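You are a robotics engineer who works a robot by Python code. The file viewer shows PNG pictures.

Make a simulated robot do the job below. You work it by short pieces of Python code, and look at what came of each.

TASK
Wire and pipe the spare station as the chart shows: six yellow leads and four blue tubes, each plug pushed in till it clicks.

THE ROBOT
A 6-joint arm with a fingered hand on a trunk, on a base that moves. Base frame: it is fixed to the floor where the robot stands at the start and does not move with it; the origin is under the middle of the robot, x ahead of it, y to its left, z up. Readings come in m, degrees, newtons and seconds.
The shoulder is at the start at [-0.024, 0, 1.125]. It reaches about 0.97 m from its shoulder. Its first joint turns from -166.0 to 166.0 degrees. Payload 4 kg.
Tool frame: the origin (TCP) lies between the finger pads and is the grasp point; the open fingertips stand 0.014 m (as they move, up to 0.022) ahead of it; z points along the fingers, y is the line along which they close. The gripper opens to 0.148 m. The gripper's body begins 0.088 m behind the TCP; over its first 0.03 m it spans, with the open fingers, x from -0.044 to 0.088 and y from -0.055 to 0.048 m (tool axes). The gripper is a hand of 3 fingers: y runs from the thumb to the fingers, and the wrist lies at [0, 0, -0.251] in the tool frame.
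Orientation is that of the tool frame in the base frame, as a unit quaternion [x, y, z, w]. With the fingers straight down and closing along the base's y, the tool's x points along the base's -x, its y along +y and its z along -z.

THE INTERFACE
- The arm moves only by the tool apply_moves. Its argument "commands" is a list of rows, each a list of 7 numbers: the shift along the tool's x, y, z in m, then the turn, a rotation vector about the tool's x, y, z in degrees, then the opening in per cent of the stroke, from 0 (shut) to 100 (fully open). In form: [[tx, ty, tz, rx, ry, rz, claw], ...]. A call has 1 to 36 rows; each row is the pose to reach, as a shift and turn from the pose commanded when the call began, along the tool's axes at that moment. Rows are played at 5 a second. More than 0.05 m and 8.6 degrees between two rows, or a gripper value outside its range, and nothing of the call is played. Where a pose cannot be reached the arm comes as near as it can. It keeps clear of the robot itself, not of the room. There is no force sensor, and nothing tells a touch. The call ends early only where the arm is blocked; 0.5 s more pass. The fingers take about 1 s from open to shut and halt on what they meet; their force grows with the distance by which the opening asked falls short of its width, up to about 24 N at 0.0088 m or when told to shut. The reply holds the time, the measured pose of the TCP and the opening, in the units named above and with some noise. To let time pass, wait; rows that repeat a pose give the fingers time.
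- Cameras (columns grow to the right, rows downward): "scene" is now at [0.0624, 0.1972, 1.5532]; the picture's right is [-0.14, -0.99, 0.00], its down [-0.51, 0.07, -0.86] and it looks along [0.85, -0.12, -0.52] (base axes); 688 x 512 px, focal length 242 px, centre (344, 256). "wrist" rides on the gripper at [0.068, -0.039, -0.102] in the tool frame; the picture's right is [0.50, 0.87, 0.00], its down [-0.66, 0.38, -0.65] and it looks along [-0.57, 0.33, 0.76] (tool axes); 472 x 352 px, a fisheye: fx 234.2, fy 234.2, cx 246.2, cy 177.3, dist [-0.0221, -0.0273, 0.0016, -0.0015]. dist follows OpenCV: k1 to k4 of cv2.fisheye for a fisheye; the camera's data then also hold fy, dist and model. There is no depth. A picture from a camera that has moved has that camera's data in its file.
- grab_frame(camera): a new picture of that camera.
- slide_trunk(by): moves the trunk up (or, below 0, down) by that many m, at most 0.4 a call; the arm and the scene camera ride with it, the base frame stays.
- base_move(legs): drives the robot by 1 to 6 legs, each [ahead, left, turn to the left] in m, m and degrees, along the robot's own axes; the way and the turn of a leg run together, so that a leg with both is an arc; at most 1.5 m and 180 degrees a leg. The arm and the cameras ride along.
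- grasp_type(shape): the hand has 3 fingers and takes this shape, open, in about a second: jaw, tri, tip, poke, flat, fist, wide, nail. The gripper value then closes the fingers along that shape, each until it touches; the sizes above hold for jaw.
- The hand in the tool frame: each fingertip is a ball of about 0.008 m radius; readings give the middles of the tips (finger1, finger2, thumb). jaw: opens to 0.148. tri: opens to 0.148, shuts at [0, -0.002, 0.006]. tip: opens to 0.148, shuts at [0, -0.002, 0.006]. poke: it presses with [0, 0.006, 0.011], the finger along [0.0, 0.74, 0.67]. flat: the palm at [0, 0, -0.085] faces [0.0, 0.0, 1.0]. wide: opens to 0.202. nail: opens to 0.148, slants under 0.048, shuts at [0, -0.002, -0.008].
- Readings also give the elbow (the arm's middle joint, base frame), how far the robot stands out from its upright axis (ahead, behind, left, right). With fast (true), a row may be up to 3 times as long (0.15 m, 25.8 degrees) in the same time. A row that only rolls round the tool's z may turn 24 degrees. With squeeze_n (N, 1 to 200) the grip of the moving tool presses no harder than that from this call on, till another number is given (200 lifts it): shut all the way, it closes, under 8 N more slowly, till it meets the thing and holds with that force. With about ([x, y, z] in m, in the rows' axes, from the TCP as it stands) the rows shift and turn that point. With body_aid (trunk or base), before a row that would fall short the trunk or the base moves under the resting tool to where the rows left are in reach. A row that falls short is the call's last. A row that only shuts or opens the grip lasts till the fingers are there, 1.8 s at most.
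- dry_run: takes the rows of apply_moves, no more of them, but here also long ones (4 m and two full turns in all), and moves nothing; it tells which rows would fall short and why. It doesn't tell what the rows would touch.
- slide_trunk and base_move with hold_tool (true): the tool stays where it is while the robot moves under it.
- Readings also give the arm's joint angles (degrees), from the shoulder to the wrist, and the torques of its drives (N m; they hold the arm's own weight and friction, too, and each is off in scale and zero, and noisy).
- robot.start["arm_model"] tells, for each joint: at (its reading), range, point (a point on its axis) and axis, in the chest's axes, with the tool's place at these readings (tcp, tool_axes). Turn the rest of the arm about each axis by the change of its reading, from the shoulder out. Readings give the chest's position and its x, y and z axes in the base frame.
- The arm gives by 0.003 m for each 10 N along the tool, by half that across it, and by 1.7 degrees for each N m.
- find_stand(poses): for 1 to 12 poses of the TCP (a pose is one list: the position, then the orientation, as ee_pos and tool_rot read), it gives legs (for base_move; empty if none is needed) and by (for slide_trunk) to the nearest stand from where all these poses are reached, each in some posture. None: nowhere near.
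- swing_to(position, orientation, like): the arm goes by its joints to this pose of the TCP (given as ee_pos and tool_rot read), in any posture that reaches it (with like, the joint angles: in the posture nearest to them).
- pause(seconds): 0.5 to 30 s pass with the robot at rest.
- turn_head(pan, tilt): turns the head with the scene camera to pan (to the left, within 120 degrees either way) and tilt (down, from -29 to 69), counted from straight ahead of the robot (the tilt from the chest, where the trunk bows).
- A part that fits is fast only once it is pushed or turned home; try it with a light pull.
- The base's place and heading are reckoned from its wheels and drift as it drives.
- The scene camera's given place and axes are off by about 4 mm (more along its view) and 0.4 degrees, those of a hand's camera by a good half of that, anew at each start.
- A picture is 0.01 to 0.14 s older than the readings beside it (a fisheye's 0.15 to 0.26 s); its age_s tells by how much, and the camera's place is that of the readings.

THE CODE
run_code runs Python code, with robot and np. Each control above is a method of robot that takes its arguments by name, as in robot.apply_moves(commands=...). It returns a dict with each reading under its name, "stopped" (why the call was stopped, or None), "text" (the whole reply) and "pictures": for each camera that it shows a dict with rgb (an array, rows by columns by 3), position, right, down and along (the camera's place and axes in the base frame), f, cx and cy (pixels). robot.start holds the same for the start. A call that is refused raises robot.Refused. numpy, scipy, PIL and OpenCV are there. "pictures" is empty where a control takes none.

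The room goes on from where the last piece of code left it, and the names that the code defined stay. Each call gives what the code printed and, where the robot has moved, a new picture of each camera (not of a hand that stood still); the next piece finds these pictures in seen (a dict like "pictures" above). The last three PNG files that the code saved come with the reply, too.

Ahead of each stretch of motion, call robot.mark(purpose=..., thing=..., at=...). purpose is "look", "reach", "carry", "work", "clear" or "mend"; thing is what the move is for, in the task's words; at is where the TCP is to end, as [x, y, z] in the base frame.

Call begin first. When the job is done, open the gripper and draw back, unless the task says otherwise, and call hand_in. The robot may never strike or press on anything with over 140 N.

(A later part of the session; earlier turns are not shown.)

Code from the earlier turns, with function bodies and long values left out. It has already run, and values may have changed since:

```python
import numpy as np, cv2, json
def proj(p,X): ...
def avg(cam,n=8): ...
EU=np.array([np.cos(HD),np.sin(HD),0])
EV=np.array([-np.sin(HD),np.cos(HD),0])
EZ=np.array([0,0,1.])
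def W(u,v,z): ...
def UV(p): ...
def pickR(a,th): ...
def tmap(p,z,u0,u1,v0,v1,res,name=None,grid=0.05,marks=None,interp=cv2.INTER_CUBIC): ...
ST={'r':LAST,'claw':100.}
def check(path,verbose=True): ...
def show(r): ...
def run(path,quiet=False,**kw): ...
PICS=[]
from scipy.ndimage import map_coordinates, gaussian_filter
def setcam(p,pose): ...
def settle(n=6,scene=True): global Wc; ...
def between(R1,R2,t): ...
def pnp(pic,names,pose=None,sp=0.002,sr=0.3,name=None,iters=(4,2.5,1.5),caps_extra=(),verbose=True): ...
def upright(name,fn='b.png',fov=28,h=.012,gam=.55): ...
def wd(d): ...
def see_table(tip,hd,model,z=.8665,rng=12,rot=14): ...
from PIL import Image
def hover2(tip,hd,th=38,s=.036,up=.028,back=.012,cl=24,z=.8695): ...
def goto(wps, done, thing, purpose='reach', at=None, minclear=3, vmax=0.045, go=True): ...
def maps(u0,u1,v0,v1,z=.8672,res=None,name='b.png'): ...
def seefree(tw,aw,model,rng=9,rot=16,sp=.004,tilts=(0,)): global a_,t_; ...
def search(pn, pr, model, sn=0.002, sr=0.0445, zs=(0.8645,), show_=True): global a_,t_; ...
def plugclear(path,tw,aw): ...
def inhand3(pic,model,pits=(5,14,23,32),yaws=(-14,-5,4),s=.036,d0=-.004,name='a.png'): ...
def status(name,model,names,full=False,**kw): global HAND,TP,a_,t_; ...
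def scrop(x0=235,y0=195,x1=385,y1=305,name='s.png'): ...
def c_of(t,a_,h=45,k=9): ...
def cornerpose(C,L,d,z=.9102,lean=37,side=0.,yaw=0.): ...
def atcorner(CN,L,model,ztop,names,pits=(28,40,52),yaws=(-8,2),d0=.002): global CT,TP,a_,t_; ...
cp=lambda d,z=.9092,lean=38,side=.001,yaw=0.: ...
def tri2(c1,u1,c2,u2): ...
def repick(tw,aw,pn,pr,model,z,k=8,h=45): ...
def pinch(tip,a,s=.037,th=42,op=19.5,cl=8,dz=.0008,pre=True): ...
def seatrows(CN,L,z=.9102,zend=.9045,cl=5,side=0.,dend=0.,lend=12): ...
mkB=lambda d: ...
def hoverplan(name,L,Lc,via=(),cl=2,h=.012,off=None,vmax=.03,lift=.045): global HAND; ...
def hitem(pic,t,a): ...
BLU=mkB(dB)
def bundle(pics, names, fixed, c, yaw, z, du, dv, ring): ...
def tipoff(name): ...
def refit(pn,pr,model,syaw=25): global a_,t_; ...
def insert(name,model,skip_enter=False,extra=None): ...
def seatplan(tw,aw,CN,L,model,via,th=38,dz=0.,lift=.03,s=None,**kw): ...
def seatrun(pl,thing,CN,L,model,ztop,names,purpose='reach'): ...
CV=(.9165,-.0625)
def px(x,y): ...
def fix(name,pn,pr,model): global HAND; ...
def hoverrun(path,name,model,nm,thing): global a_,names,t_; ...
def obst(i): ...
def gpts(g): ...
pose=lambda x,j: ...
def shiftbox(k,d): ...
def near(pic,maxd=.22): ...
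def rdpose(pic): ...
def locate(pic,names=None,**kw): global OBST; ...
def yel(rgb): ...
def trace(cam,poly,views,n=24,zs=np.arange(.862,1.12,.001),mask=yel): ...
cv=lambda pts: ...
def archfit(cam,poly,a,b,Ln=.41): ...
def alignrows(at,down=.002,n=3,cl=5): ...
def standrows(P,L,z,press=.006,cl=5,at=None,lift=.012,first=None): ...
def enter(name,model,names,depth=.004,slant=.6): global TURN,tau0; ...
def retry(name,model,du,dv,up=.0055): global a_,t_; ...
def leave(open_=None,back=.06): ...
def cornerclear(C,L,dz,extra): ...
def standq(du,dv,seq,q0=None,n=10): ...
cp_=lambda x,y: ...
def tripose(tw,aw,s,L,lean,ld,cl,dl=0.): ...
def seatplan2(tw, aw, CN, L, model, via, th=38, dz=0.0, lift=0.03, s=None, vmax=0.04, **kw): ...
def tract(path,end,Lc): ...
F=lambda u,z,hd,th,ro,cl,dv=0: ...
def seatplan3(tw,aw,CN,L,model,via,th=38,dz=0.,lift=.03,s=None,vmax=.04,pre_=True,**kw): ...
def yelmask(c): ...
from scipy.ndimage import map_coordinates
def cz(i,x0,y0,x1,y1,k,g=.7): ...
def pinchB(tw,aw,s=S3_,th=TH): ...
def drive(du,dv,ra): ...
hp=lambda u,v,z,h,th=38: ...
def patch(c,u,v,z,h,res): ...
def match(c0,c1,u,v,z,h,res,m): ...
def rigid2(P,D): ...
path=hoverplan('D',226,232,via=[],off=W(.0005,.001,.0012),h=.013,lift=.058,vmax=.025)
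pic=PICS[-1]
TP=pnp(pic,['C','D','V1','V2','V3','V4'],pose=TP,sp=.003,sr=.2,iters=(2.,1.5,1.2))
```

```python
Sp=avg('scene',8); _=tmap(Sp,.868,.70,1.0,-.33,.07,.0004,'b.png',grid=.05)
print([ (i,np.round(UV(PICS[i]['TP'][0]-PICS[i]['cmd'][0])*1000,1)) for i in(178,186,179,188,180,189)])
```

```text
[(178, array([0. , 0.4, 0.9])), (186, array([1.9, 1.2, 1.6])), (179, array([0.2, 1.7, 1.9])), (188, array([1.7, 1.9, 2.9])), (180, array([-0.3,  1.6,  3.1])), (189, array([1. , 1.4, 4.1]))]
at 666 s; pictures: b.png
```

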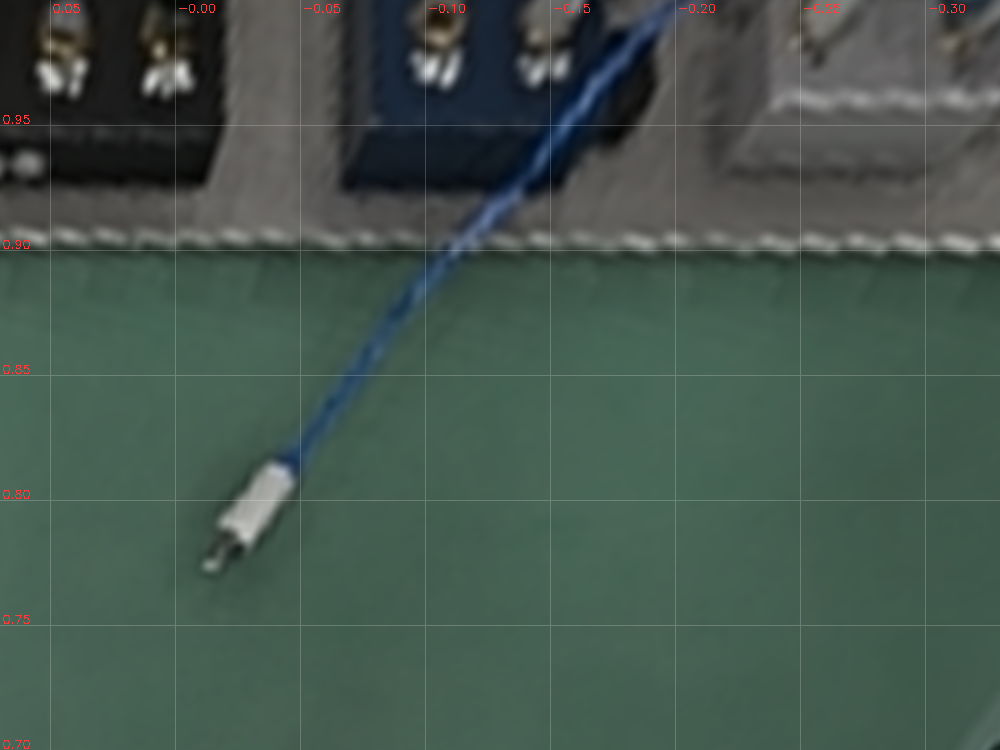

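```python
def blu(x):
    x=x.astype(float); return np.clip((x[...,2]-x[...,0]-35)/40,0,1)*np.clip((x[...,2]-x[...,1]-15)/20,0,1)
Sa=PICS[184]['S']; Sb=PICS[185]['S']
k=8; ims=[]
for S,(x0,y0) in((Sa,(410,175)),(Sb,(360,165))):
    ims.append(cv2.resize(np.clip(S['rgb'],0,255).astype(np.uint8)[y0:y0+100,x0:x0+95],None,fx=k,fy=k,interpolation=cv2.INTER_CUBIC))
Image.fromarray(np.hstack(ims)).save('a.png')
views=[Sa,Sb,setcam(PICS[185]['W'],(PICS[185]['cmd'][0]+W(.001,.0025,.003),PICS[185]['cmd'][1]))]; Ms=[gaussian_filter(blu(c['rgb']),.6) for c in views]
for z in(.97,1.0,1.03,1.05,1.07,1.09):
    U,V=np.meshgrid(np.arange(.88,1.1,.002),np.arange(-.32,-.04,.002)); P=U[...,None]*EU+V[...,None]*EV+z*EZ; S_=1
    for c,M in zip(views,Ms):
        q=proj(c,P); S_=S_*(map_coordinates(M,[q[...,1],q[...,0]],order=1)+.03)
    out=[]
    for _ in range(6):
        i=np.unravel_index(S_.argmax(),S_.shape); out.append((round(U[i],3),round(V[i],3),round(S_[i],2))); S_=np.where(np.hypot(U-U[i],V-V[i])<.02,0,S_)
    print(z,[tuple(map(float,o)) for o in out if o[2]>.02])
```

```text
0.97 []
1.0 []
1.03 [(1.034, -0.236, 0.04), (0.964, -0.162, 0.03)]
1.05 [(0.986, -0.2, 0.04)]
1.07 [(0.976, -0.198, 0.19), (0.994, -0.186, 0.08), (0.996, -0.242, 0.04)]
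1.09 []
at 666 s; pictures: a.png
```

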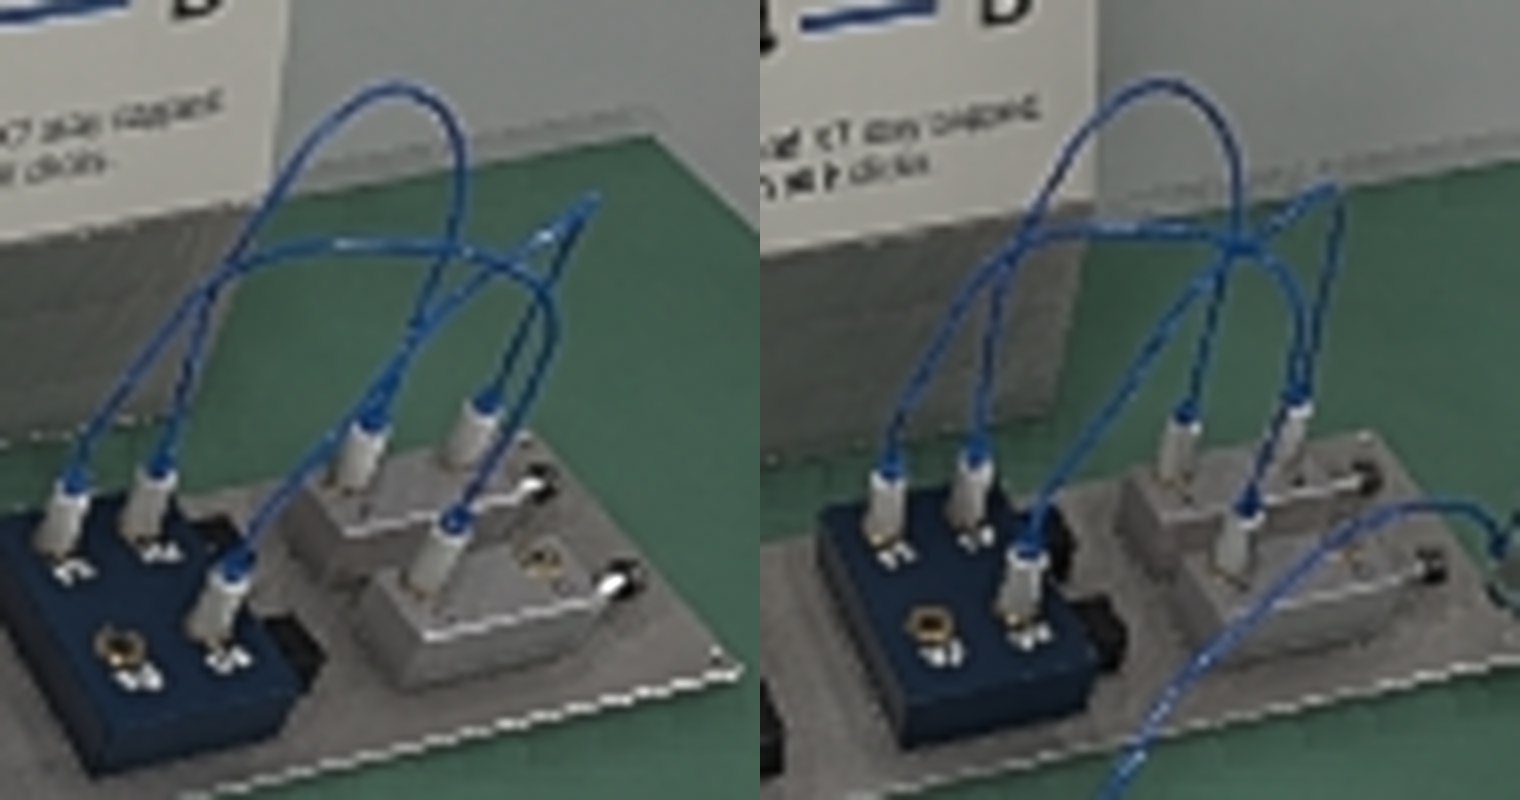

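```python
p,R=ST['cmd']; ST['cmd']=(p+W(.0014,0,.0007),R)
R0=ST['cmd'][1]; hv=hover2((.767,-.010),141,th=38,s=.038,up=.03)
wps=[(W(.925,-.32,1.012),R0,20),(W(.82,-.27,1.005),between(R0,hv[1],.3),24),(W(.785,-.11,.965),between(R0,hv[1],.82),26),(hv[0],hv[1],26)]
goto(wps,"blue plug in D","last plug of the blue tube, for V3")
tw,aw=see_table((.767,-.010),141,BLU,z=.868,rng=22)
_=maps(.70,.90,-.13,.07)
```

```text
rows 18 max err 0.0 end q [13. 43. 86. 17. 79. 16.] min [ 13.  34.  43.   6.  76. -82.] max [34. 56. 89. 17. 83. 16.] max step [ 3.  6. 11.  3.  4. 10.]
clear [(-1.0, 'D', 'f0'), (2.9, 'D', 'f0'), (4.3, 'D', 'f0'), (26.4, 'D', 'f0')] (28.3, 'table', 'f0')
pic 192 cam in tool(meas) [ 0.0673 -0.0385 -0.1016] (cmd) [ 0.0686 -0.0401 -0.1019]
cam [ 0.1   0.9   0.5   0.14 -0.05  0.2 ] read [ 0.5   1.6   0.9   0.12 -0.2   0.24] fk [-0.5   1.    2.4   0.15 -0.17  0.16]
t 671.3 stopped None uvz [ 0.8034 -0.0375  0.9105] off mm [0.5 1.6 0.9] deg [ 0.12 -0.2   0.24] gap 0.0366
  tips [[0.0231, 0.0125, 0.0064], [-0.0235, 0.014, 0.0056], [-0.0003, -0.0262, 0.005]] 
  q [13.3, 43.1, 0.0, 86.3, 17.2, 79.1, 16.0] tau [0.72, -24.09, -0.14, -6.84, 0.17, 0.9, -0.04] chest [0.3109, 0.1132, 1.1307]
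tip [ 0.7698 -0.0126  0.868 ] dir 140.9 n 79 res 0.18
at 671 s; pictures: scene, wrist, a.png, b.png
```

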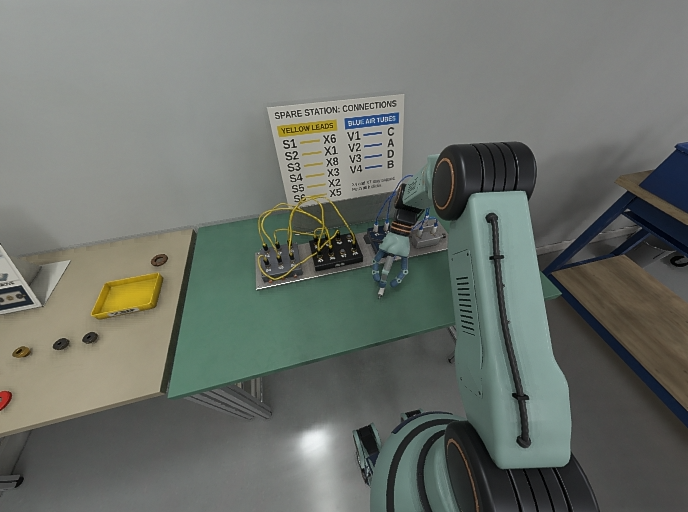

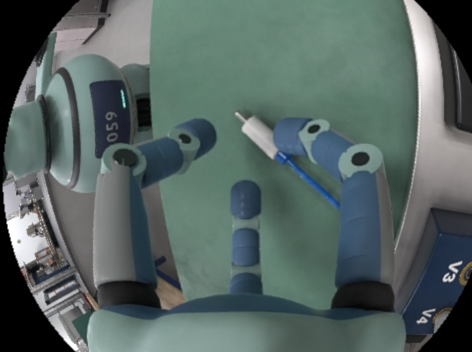

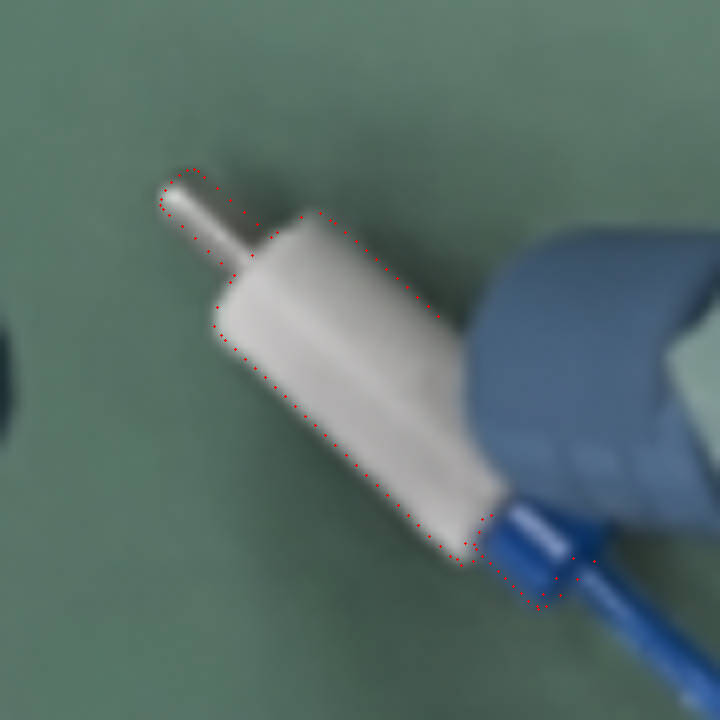

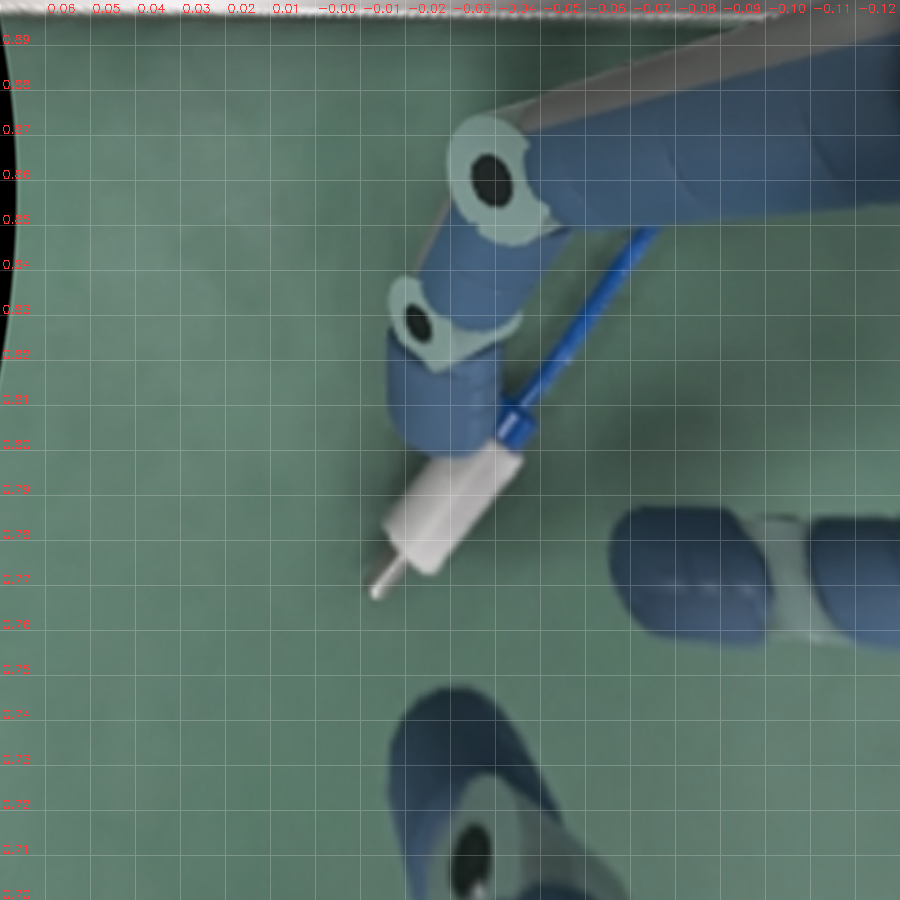

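```python
pl=seatplan3(tw,aw,CV,135,BLU,via=[(.835,-.028,.922,137,.4)])
seatrun(pl,"second plug of the blue tube for V3-D",CV,135,BLU,.9035,None)
```

```text
rows 28 max err 0.0 end q [  2.  31. 102. -15.  32.  55.] min [-11.  23.  87. -97.  24.  15.] max [ 13.  46. 121.  18.  77. 145.] max step [ 3.  4.  4. 23.  8. 25.]
down [(15.6, 'table', 'f0'), (6.1, 'table', 'f0'), (2.6, 'table', 'f0'), (0.0, 'table', 'f0'), (1.2, 'table', 'f0')]
carry (23.8, 'plate', 'f2')
slip [(6.9, 'V', 'f0'), (5.1, 'V', 'f0'), (3.0, 'V', 'f0'), (1.6, 'V', 'f0'), (1.3, 'V', 'f0'), (0.9, 'V', 'f0'), (0.6, 'V', 'f0'), (0.2, 'V', 'f0')]
pic 193 cam in tool(meas) [ 0.0689 -0.04   -0.1019] (cmd) [ 0.0697 -0.0401 -0.1022]
cam [ 0.6   1.6   0.6  -0.21  0.04  0.05] read [ 0.5   0.2   0.9  -0.33 -0.05 -0.01] fk [-0.1   1.    2.1  -0.23  0.09  0.04]
672.5 [[0.0169, 0.0083, 0.0065], [-0.0179, 0.0091, 0.006], [0.0001, -0.0214, 0.0069]] [0.52, -23.09, -0.16, -6.9, 0.22, 0.77, -0.05]
680.8 [[0.0117, 0.0055, 0.0046], [-0.0145, 0.0062, 0.0035], [0.0001, -0.0155, 0.0038]] [0.86, -19.16, -0.21, -7.08, -0.2, 0.9, 0.02]
682.9 [[0.0119, 0.0053, 0.0061], [-0.0121, 0.0074, 0.0059], [-0.0002, -0.0166, 0.006]] [0.35, -21.14, 0.22, -7.79, -0.09, -0.23, 0.03]
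t 683.4 stopped None uvz [ 0.9112 -0.0565  0.909 ] off mm [0.5 0.2 0.9] deg [-0.33 -0.05 -0.01] gap 0.0154
  tips [[0.0112, 0.0058, 0.0058], [-0.0124, 0.0075, 0.0056], [0.0001, -0.0163, 0.0043]] 
  q [1.7, 30.9, 0.0, 101.6, -15.5, 32.1, 55.6] tau [-0.05, -21.2, -0.24, -8.0, -0.11, -0.28, 0.06] chest [0.3109, 0.1133, 1.1307]
[5.25, 4.8, 4.67, 4.62, 4.45]
in hand: tip [-1.  -8.7 34.4] yaw,pitch [-0.3 12.6] pinch s 31.3 side 0.4 delta -8.7 n 76 res 0.16
pnp: true-cmd mm [ 7.43  1.81 -5.12] deg [-0.25  0.1   0.02] dr -0.28 {'X4': (14, 0.19), 'X8': (3, 0.41)}
tip [ 0.9163 -0.056   0.8658] dir [-0.01  0.   -1.  ] apex at s 37.7, axis out 4.4 side -4.8 nut side -4.5 out 4.6
at 683 s; pictures: scene, wrist, a.png, b.png
```

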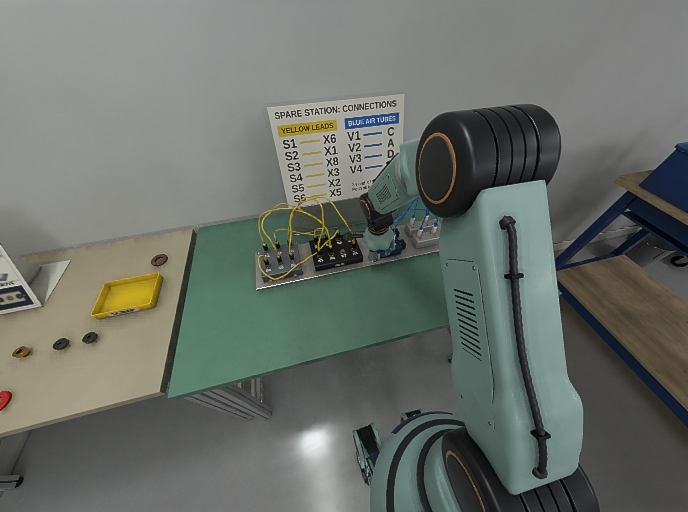

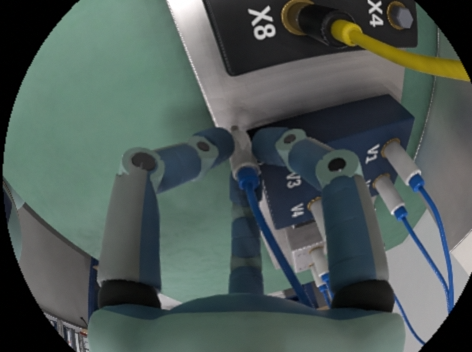

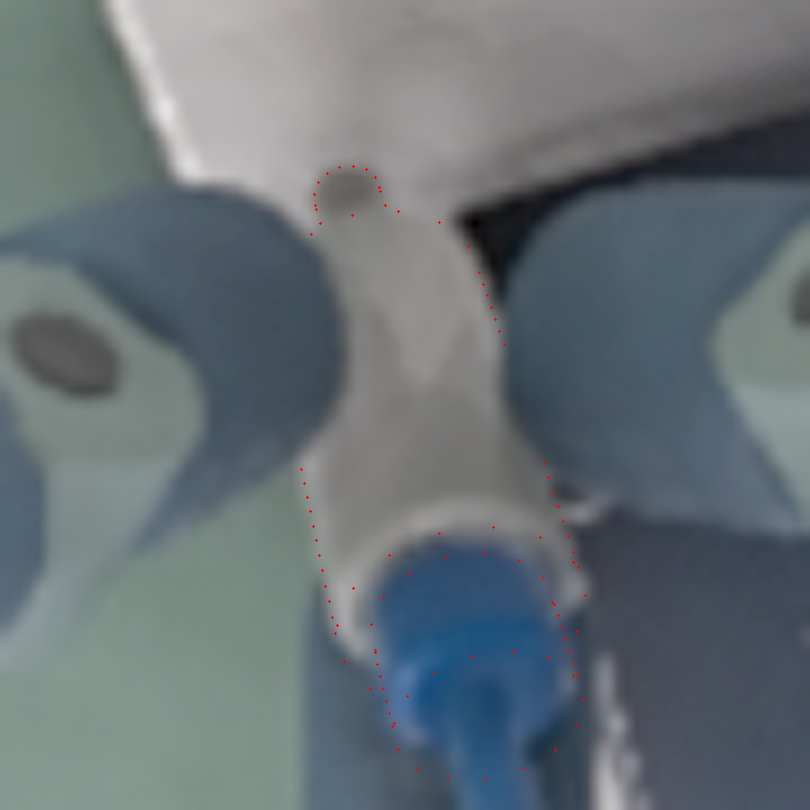

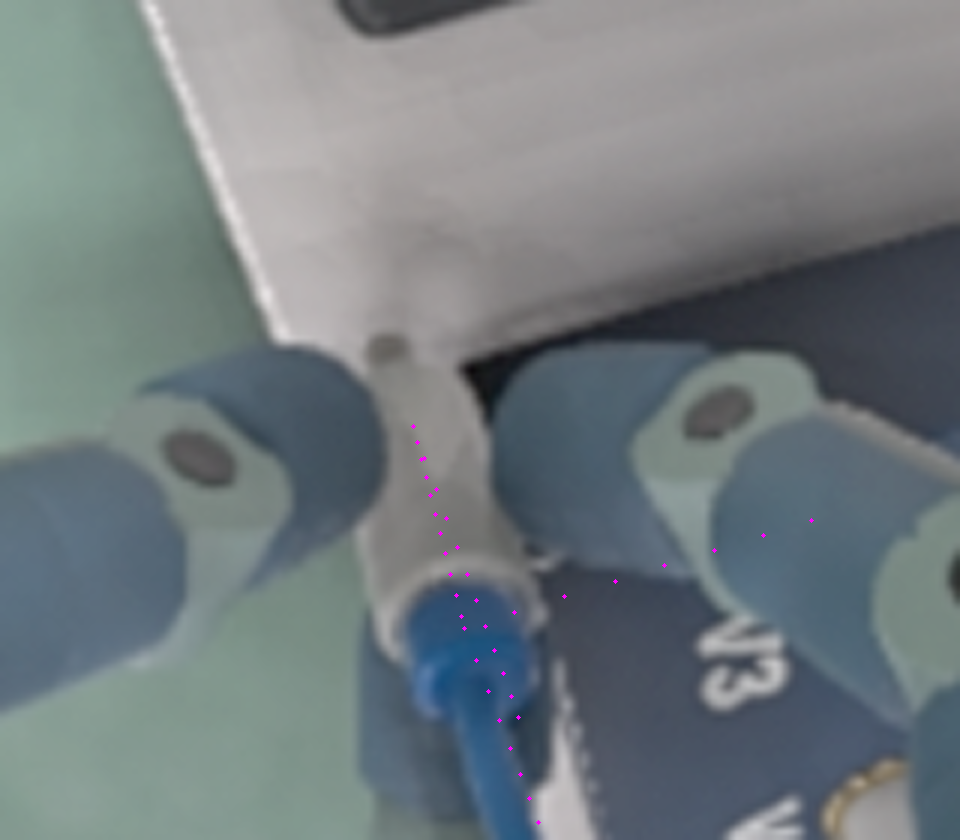

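```python
path=hoverplan('V3',90,135,via=[(.915,-.066,.964,.8)],off=W(.003,.001,.001),h=.013,lift=.04)
names=None; robot.mark(purpose="carry",thing="last plug of the blue tube to V3",at=[float(x) for x in path[-1][0]])
run(path,quiet=True,squeeze_n=15); settle(6,True); show(ST['r'])
status('V3',BLU,None,full=True,pits=(2,10,18),yaws=(-10,-2,6),d0=-.007,s=.033); _=upright('V3')
```

```text
rows 12 max err 0.0 end q [  4.  37.  81. -11.  54.  92.] min [  1.  27.  81. -15.  32.  55.] max [  4.  37. 102. -11.  55.  92.] max step [1. 3. 7. 1. 4. 7.]
clear (19.4, 'V4', 'f0') hover (19.4, 'V4', 'f0') seated [(9.3, 'V', 'f2'), (16.6, 'V1', 'f0'), (17.8, 'V4', 'f1'), (22.3, 'V2', 'f0')]
nose [[0.91, -0.056, 0.886], [0.91, -0.057, 0.915], [0.912, -0.062, 0.922], [0.922, -0.07, 0.929], [0.953, -0.086, 0.924]]
pic 194 cam in tool(meas) [ 0.0686 -0.0407 -0.1018] (cmd) [ 0.0677 -0.0414 -0.1034]
cam [ 0.3   2.    1.1  -0.15 -0.19  0.14] read [-0.5   0.8   1.3  -0.   -0.18  0.13] fk [-0.8   1.8   2.1  -0.1  -0.03  0.11]
t 686.7 stopped None uvz [ 0.9531 -0.0849  0.9538] off mm [-0.5  0.8  1.3] deg [-0.   -0.18  0.13] gap 0.0158
  tips [[0.0101, 0.005, 0.0042], [-0.0112, 0.0053, 0.0038], [-0.0002, -0.0148, 0.0044]] 
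  q [3.8, 36.5, 0.0, 81.0, -11.3, 54.5, 92.4] tau [-0.23, -24.33, -0.12, -8.9, -0.13, -0.07, 0.08] chest [0.3109, 0.1133, 1.1307]
pnp: true-cmd mm [3.   2.51 1.22] deg [-0.24 -0.1   0.09] dr -0.01 {'X7': (23, 0.07), 'X8': (21, 0.2), 'V1': (22, 0.07), 'V2': (15, 0.07), 'V3': (36, 0.09), 'V4': (6, 0.4)}
[5.05, 4.96, 4.85, 4.75, 4.61]
in hand: tip [-1.7 -5.1 36.3] yaw,pitch [-0.3  5.7] pinch s 33.2 side -0.8 delta -7.0 n 72 res 0.26
tip-socket mm [-2.45  0.21 11.06] dir [-0.    -0.073 -0.997]
at 687 s; pictures: scene, wrist, a.png, b.png
```

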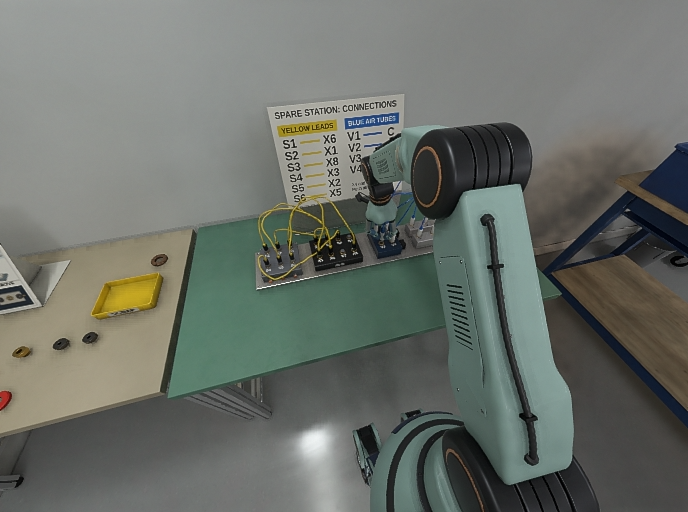

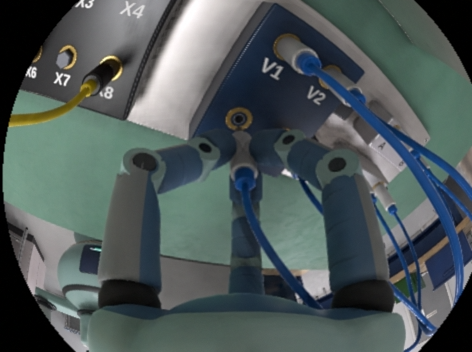

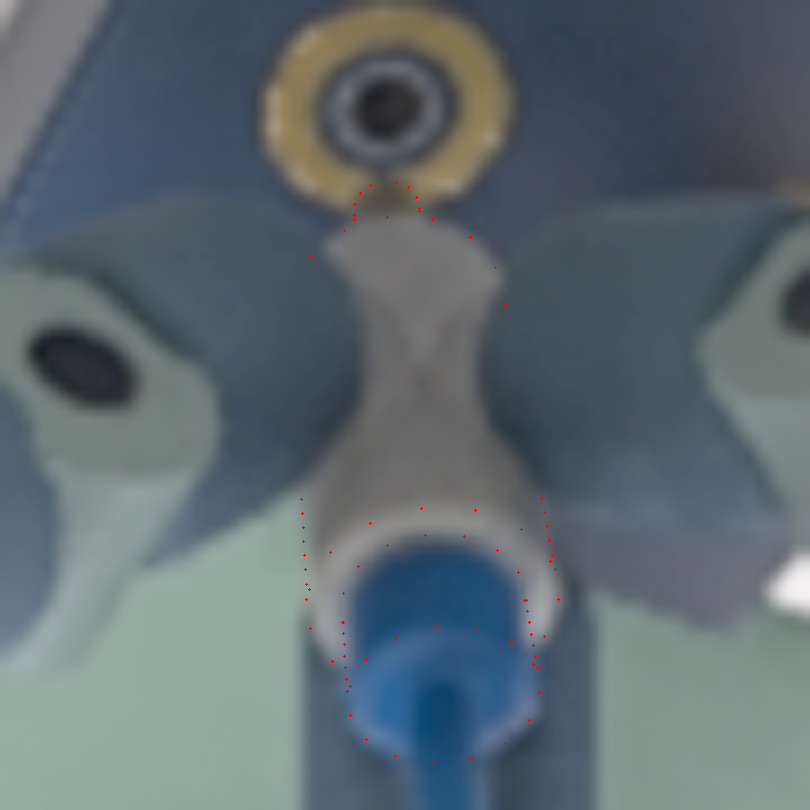

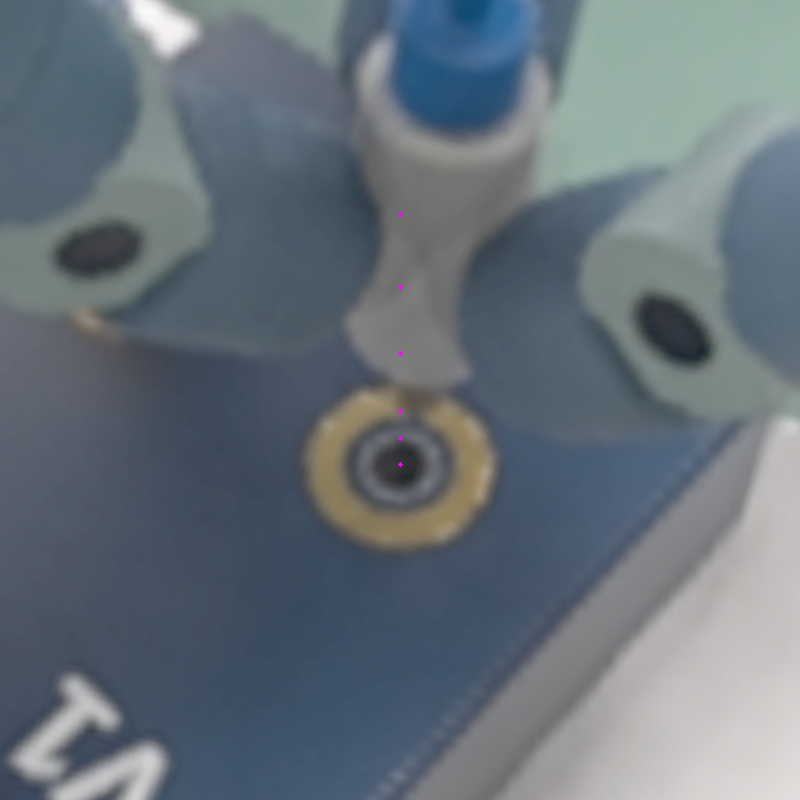

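```python
insert('V3',BLU)
```

```text
pic 195 cam in tool(meas) [ 0.0682 -0.0386 -0.1008] (cmd) [ 0.0676 -0.0409 -0.1034]
cam [ 0.2   1.7   1.1   0.06 -0.24  0.21] read [-0.    2.4   2.   -0.03 -0.33  0.1 ] fk [-0.2   1.9   3.1   0.   -0.29  0.08]
t 688.8 stopped None uvz [ 0.956  -0.0863  0.9395] off mm [-0.   2.4  2. ] deg [-0.03 -0.33  0.1 ] gap 0.0162
  tips [[0.0101, 0.005, 0.0042], [-0.0112, 0.0053, 0.0038], [0.0012, -0.014, 0.0041]] 
  q [5.9, 38.0, 0.0, 80.3, -5.7, 53.2, 87.2] tau [0.8, -22.68, -0.17, -7.77, -0.11, 0.14, 0.03] chest [0.3108, 0.1133, 1.1307]
pnp: true-cmd mm [3.03 2.16 2.2 ] deg [-0.13 -0.18  0.13] dr -0.07 {'X7': (22, 0.08), 'X8': (22, 0.21), 'V1': (21, 0.17), 'V2': (15, 0.06), 'V3': (15, 0.16)}
in hand: tip [-1.4 -5.  35.4] yaw,pitch [-0.   5.9] pinch s 32.3 side -0.8 delta -6.9 n 68 res 0.22
tip-socket mm [ 0.3  -0.22 -2.08] dir [ 0.006  0.006 -1.   ]
F 2.5
pic 196 cam in tool(meas) [ 0.0676 -0.0399 -0.1019] (cmd) [ 0.0675 -0.041  -0.1123]
cam [ 0.6   2.7   9.7  -0.03 -0.55  0.08] read [ 0.7   1.9   9.8  -0.05 -0.45  0.1 ] fk [-0.3   2.7   9.3  -0.07 -0.47  0.13]
t 690.6 stopped None uvz [ 0.9567 -0.0868  0.9275] off mm [0.7 1.9 9.8] deg [-0.05 -0.45  0.1 ] gap 0.0174
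  tips [[0.0093, 0.0051, 0.0045], [-0.0104, 0.007, 0.0039], [0.0004, -0.0129, 0.0038]] 
  q [5.8, 39.2, 0.0, 80.5, -5.9, 51.7, 87.5] tau [0.74, -11.62, -0.16, -1.2, 0.08, -0.08, 0.03] chest [0.3093, 0.1132, 1.1298]
pnp: true-cmd mm [3.67 2.92 9.91] deg [-0.2  -0.44  0.12] dr -0.07 {'X7': (22, 0.08), 'X8': (22, 0.19), 'V1': (21, 0.11), 'V2': (13, 0.17), 'V3': (6, 0.42)}
in hand: tip [-2.6 -4.3 34.1] yaw,pitch [-1.   5.7] pinch s 30.9 side -0.8 delta -7.5 n 64 res 0.26
tip-socket mm [ -0.06  -0.08 -12.85] dir [-0.007  0.001 -1.   ]
F 19.4
pic 197 cam in tool(meas) [ 0.0678 -0.0414 -0.1026] (cmd) [ 0.0669 -0.0425 -0.101 ]
cam [-0.7   3.2  -1.3   0.07 -0.12  0.1 ] read [-0.3   0.9  -2.2   0.09 -0.35  0.1 ] fk [-0.6   0.8  -3.9   0.06 -0.04  0.04]
t 692.0 stopped None uvz [ 0.9557 -0.0878  0.9301] off mm [-0.3  0.9 -2.2] deg [ 0.09 -0.35  0.1 ] gap 0.0171
  tips [[0.0093, 0.0051, 0.0045], [-0.0103, 0.0063, 0.0041], [-0.0002, -0.0145, 0.0037]] 
  q [6.0, 38.8, 0.0, 80.5, -5.7, 52.4, 87.2] tau [2.52, -31.19, -0.1, -13.52, -0.56, -0.2, 0.01] chest [0.3114, 0.1134, 1.1283]
pnp: true-cmd mm [ 3.68  1.91 -1.72] deg [-0.05  0.03  0.09] dr -0.07 {'X7': (22, 0.07), 'X8': (22, 0.2), 'V1': (21, 0.18), 'V2': (13, 0.16), 'V3': (10, 0.18)}
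F -10.5
==> pulled: hand rose 3.0 mm
at 692 s; pictures: scene, wrist, a.png, b.png
```

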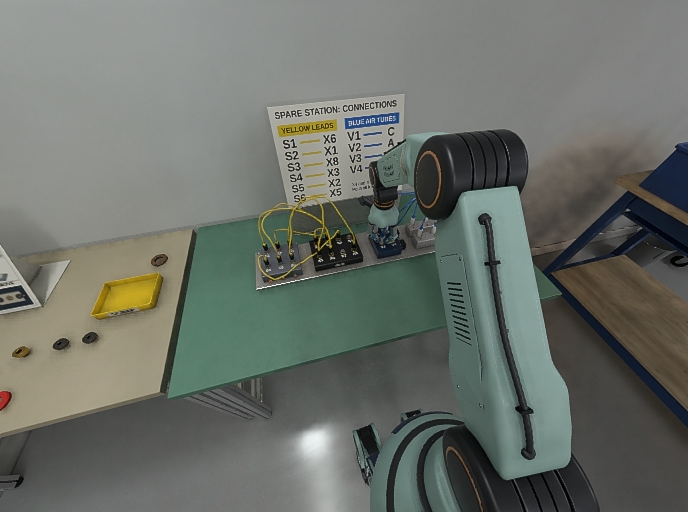

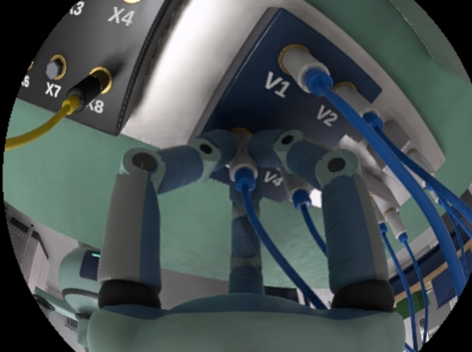

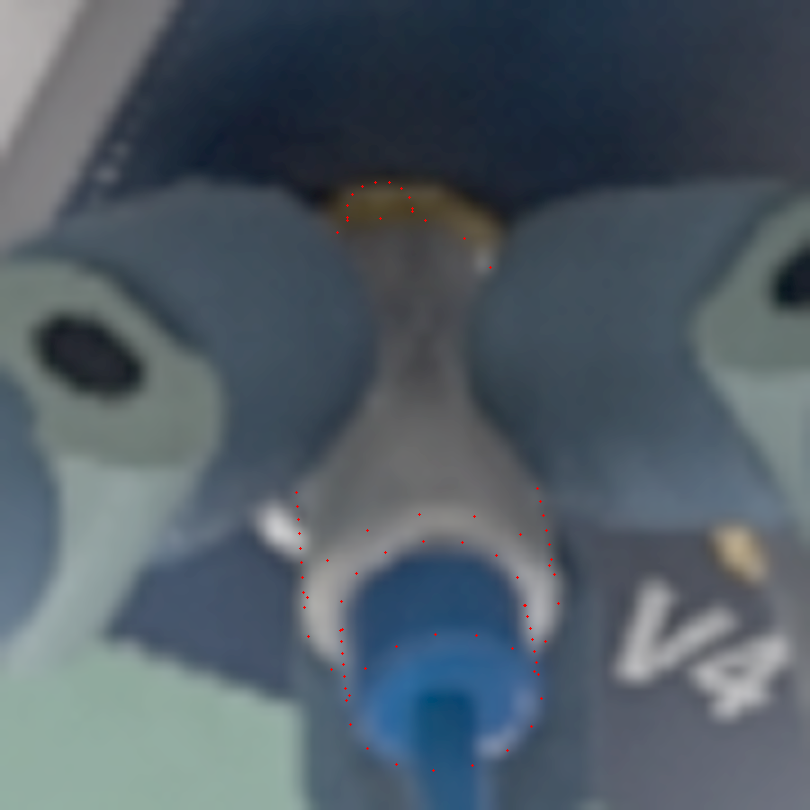

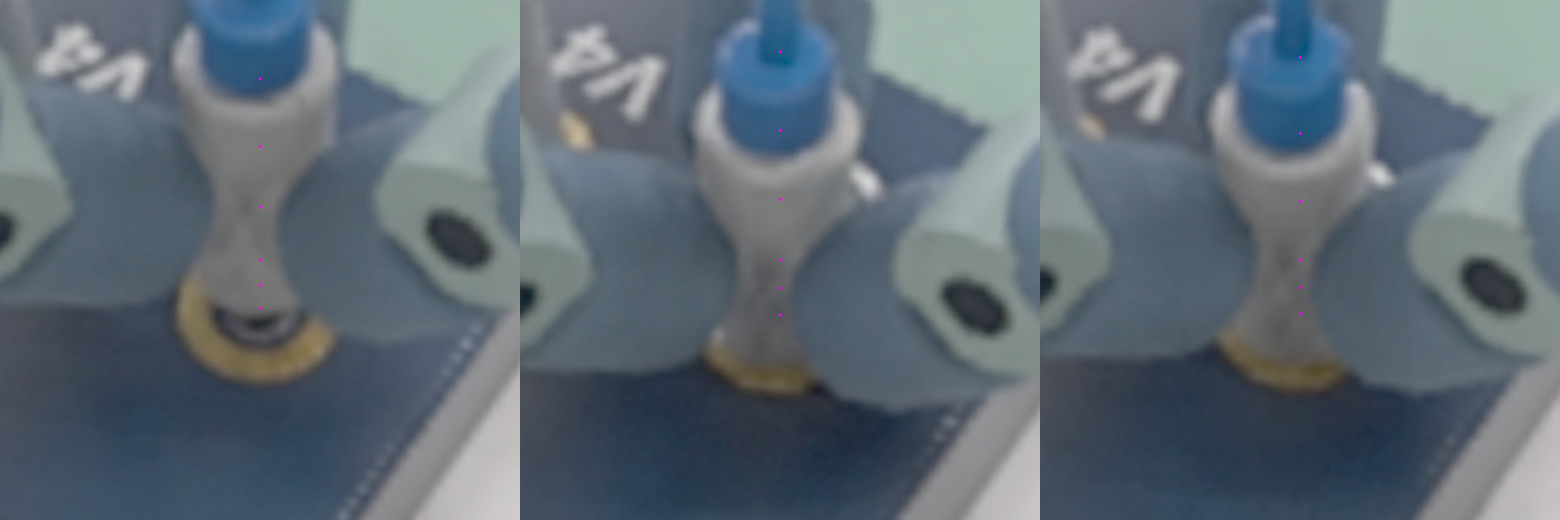

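```python
R0=ST['cmd'][1]; R1=pickR(wd(170),0)
wps=[(W(.945,-.055,1.012),R0,20),(W(.83,-.05,1.02),between(R0,R1,.2),26),(W(.74,-.18,1.03),between(R0,R1,.6),60),(W(.70,-.40,1.04),R1,100)]
goto(wps,"blue plug in V3","the finished station",purpose='clear')
Sp=avg('scene',16); scrop(240,160,470,300); scrop(245,185,375,295,'a.png'); scrop(360,165,465,265,'b.png')
```

```text
rows 18 max err 0.0 end q [ 52.  23.  93.   7.  59. -45.] min [  3.   7.  78.  -6.  47. -45.] max [ 52.  39. 117.   7.  60.  88.] max step [ 6.  6. 11.  2.  4. 15.]
clear [(-1.3, 'V3', 'f2'), (2.8, 'V3', 'f2'), (6.4, 'V3', 'f2'), (24.1, 'V3', 'f2')] (46.6, 'V3', 'f0')
pic 198 cam in tool(meas) [ 0.0692 -0.0384 -0.1014] (cmd) [ 0.0701 -0.0386 -0.102 ]
cam [ 0.7   1.9   0.3  -0.09  0.04 -0.14] read [-0.1   0.7   0.8  -0.1  -0.06 -0.12] fk [-0.5   1.9   1.1  -0.04  0.01 -0.2 ]
t 697.2 stopped None uvz [ 0.6999 -0.3993  1.0408] off mm [-0.1  0.7  0.8] deg [-0.1  -0.06 -0.12] gap 0.1481
  tips [[0.0708, 0.041, 0.0064], [-0.0715, 0.0412, 0.0054], [-0.0003, -0.0822, 0.0059]] 
  q [51.4, 22.9, 0.0, 93.7, 6.9, 58.8, -44.8] tau [1.74, -19.7, -0.13, -8.84, 0.01, 0.02, 0.06] chest [0.3105, 0.1133, 1.13]
at 697 s; pictures: scene, wrist, s.png, a.png, b.png
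```

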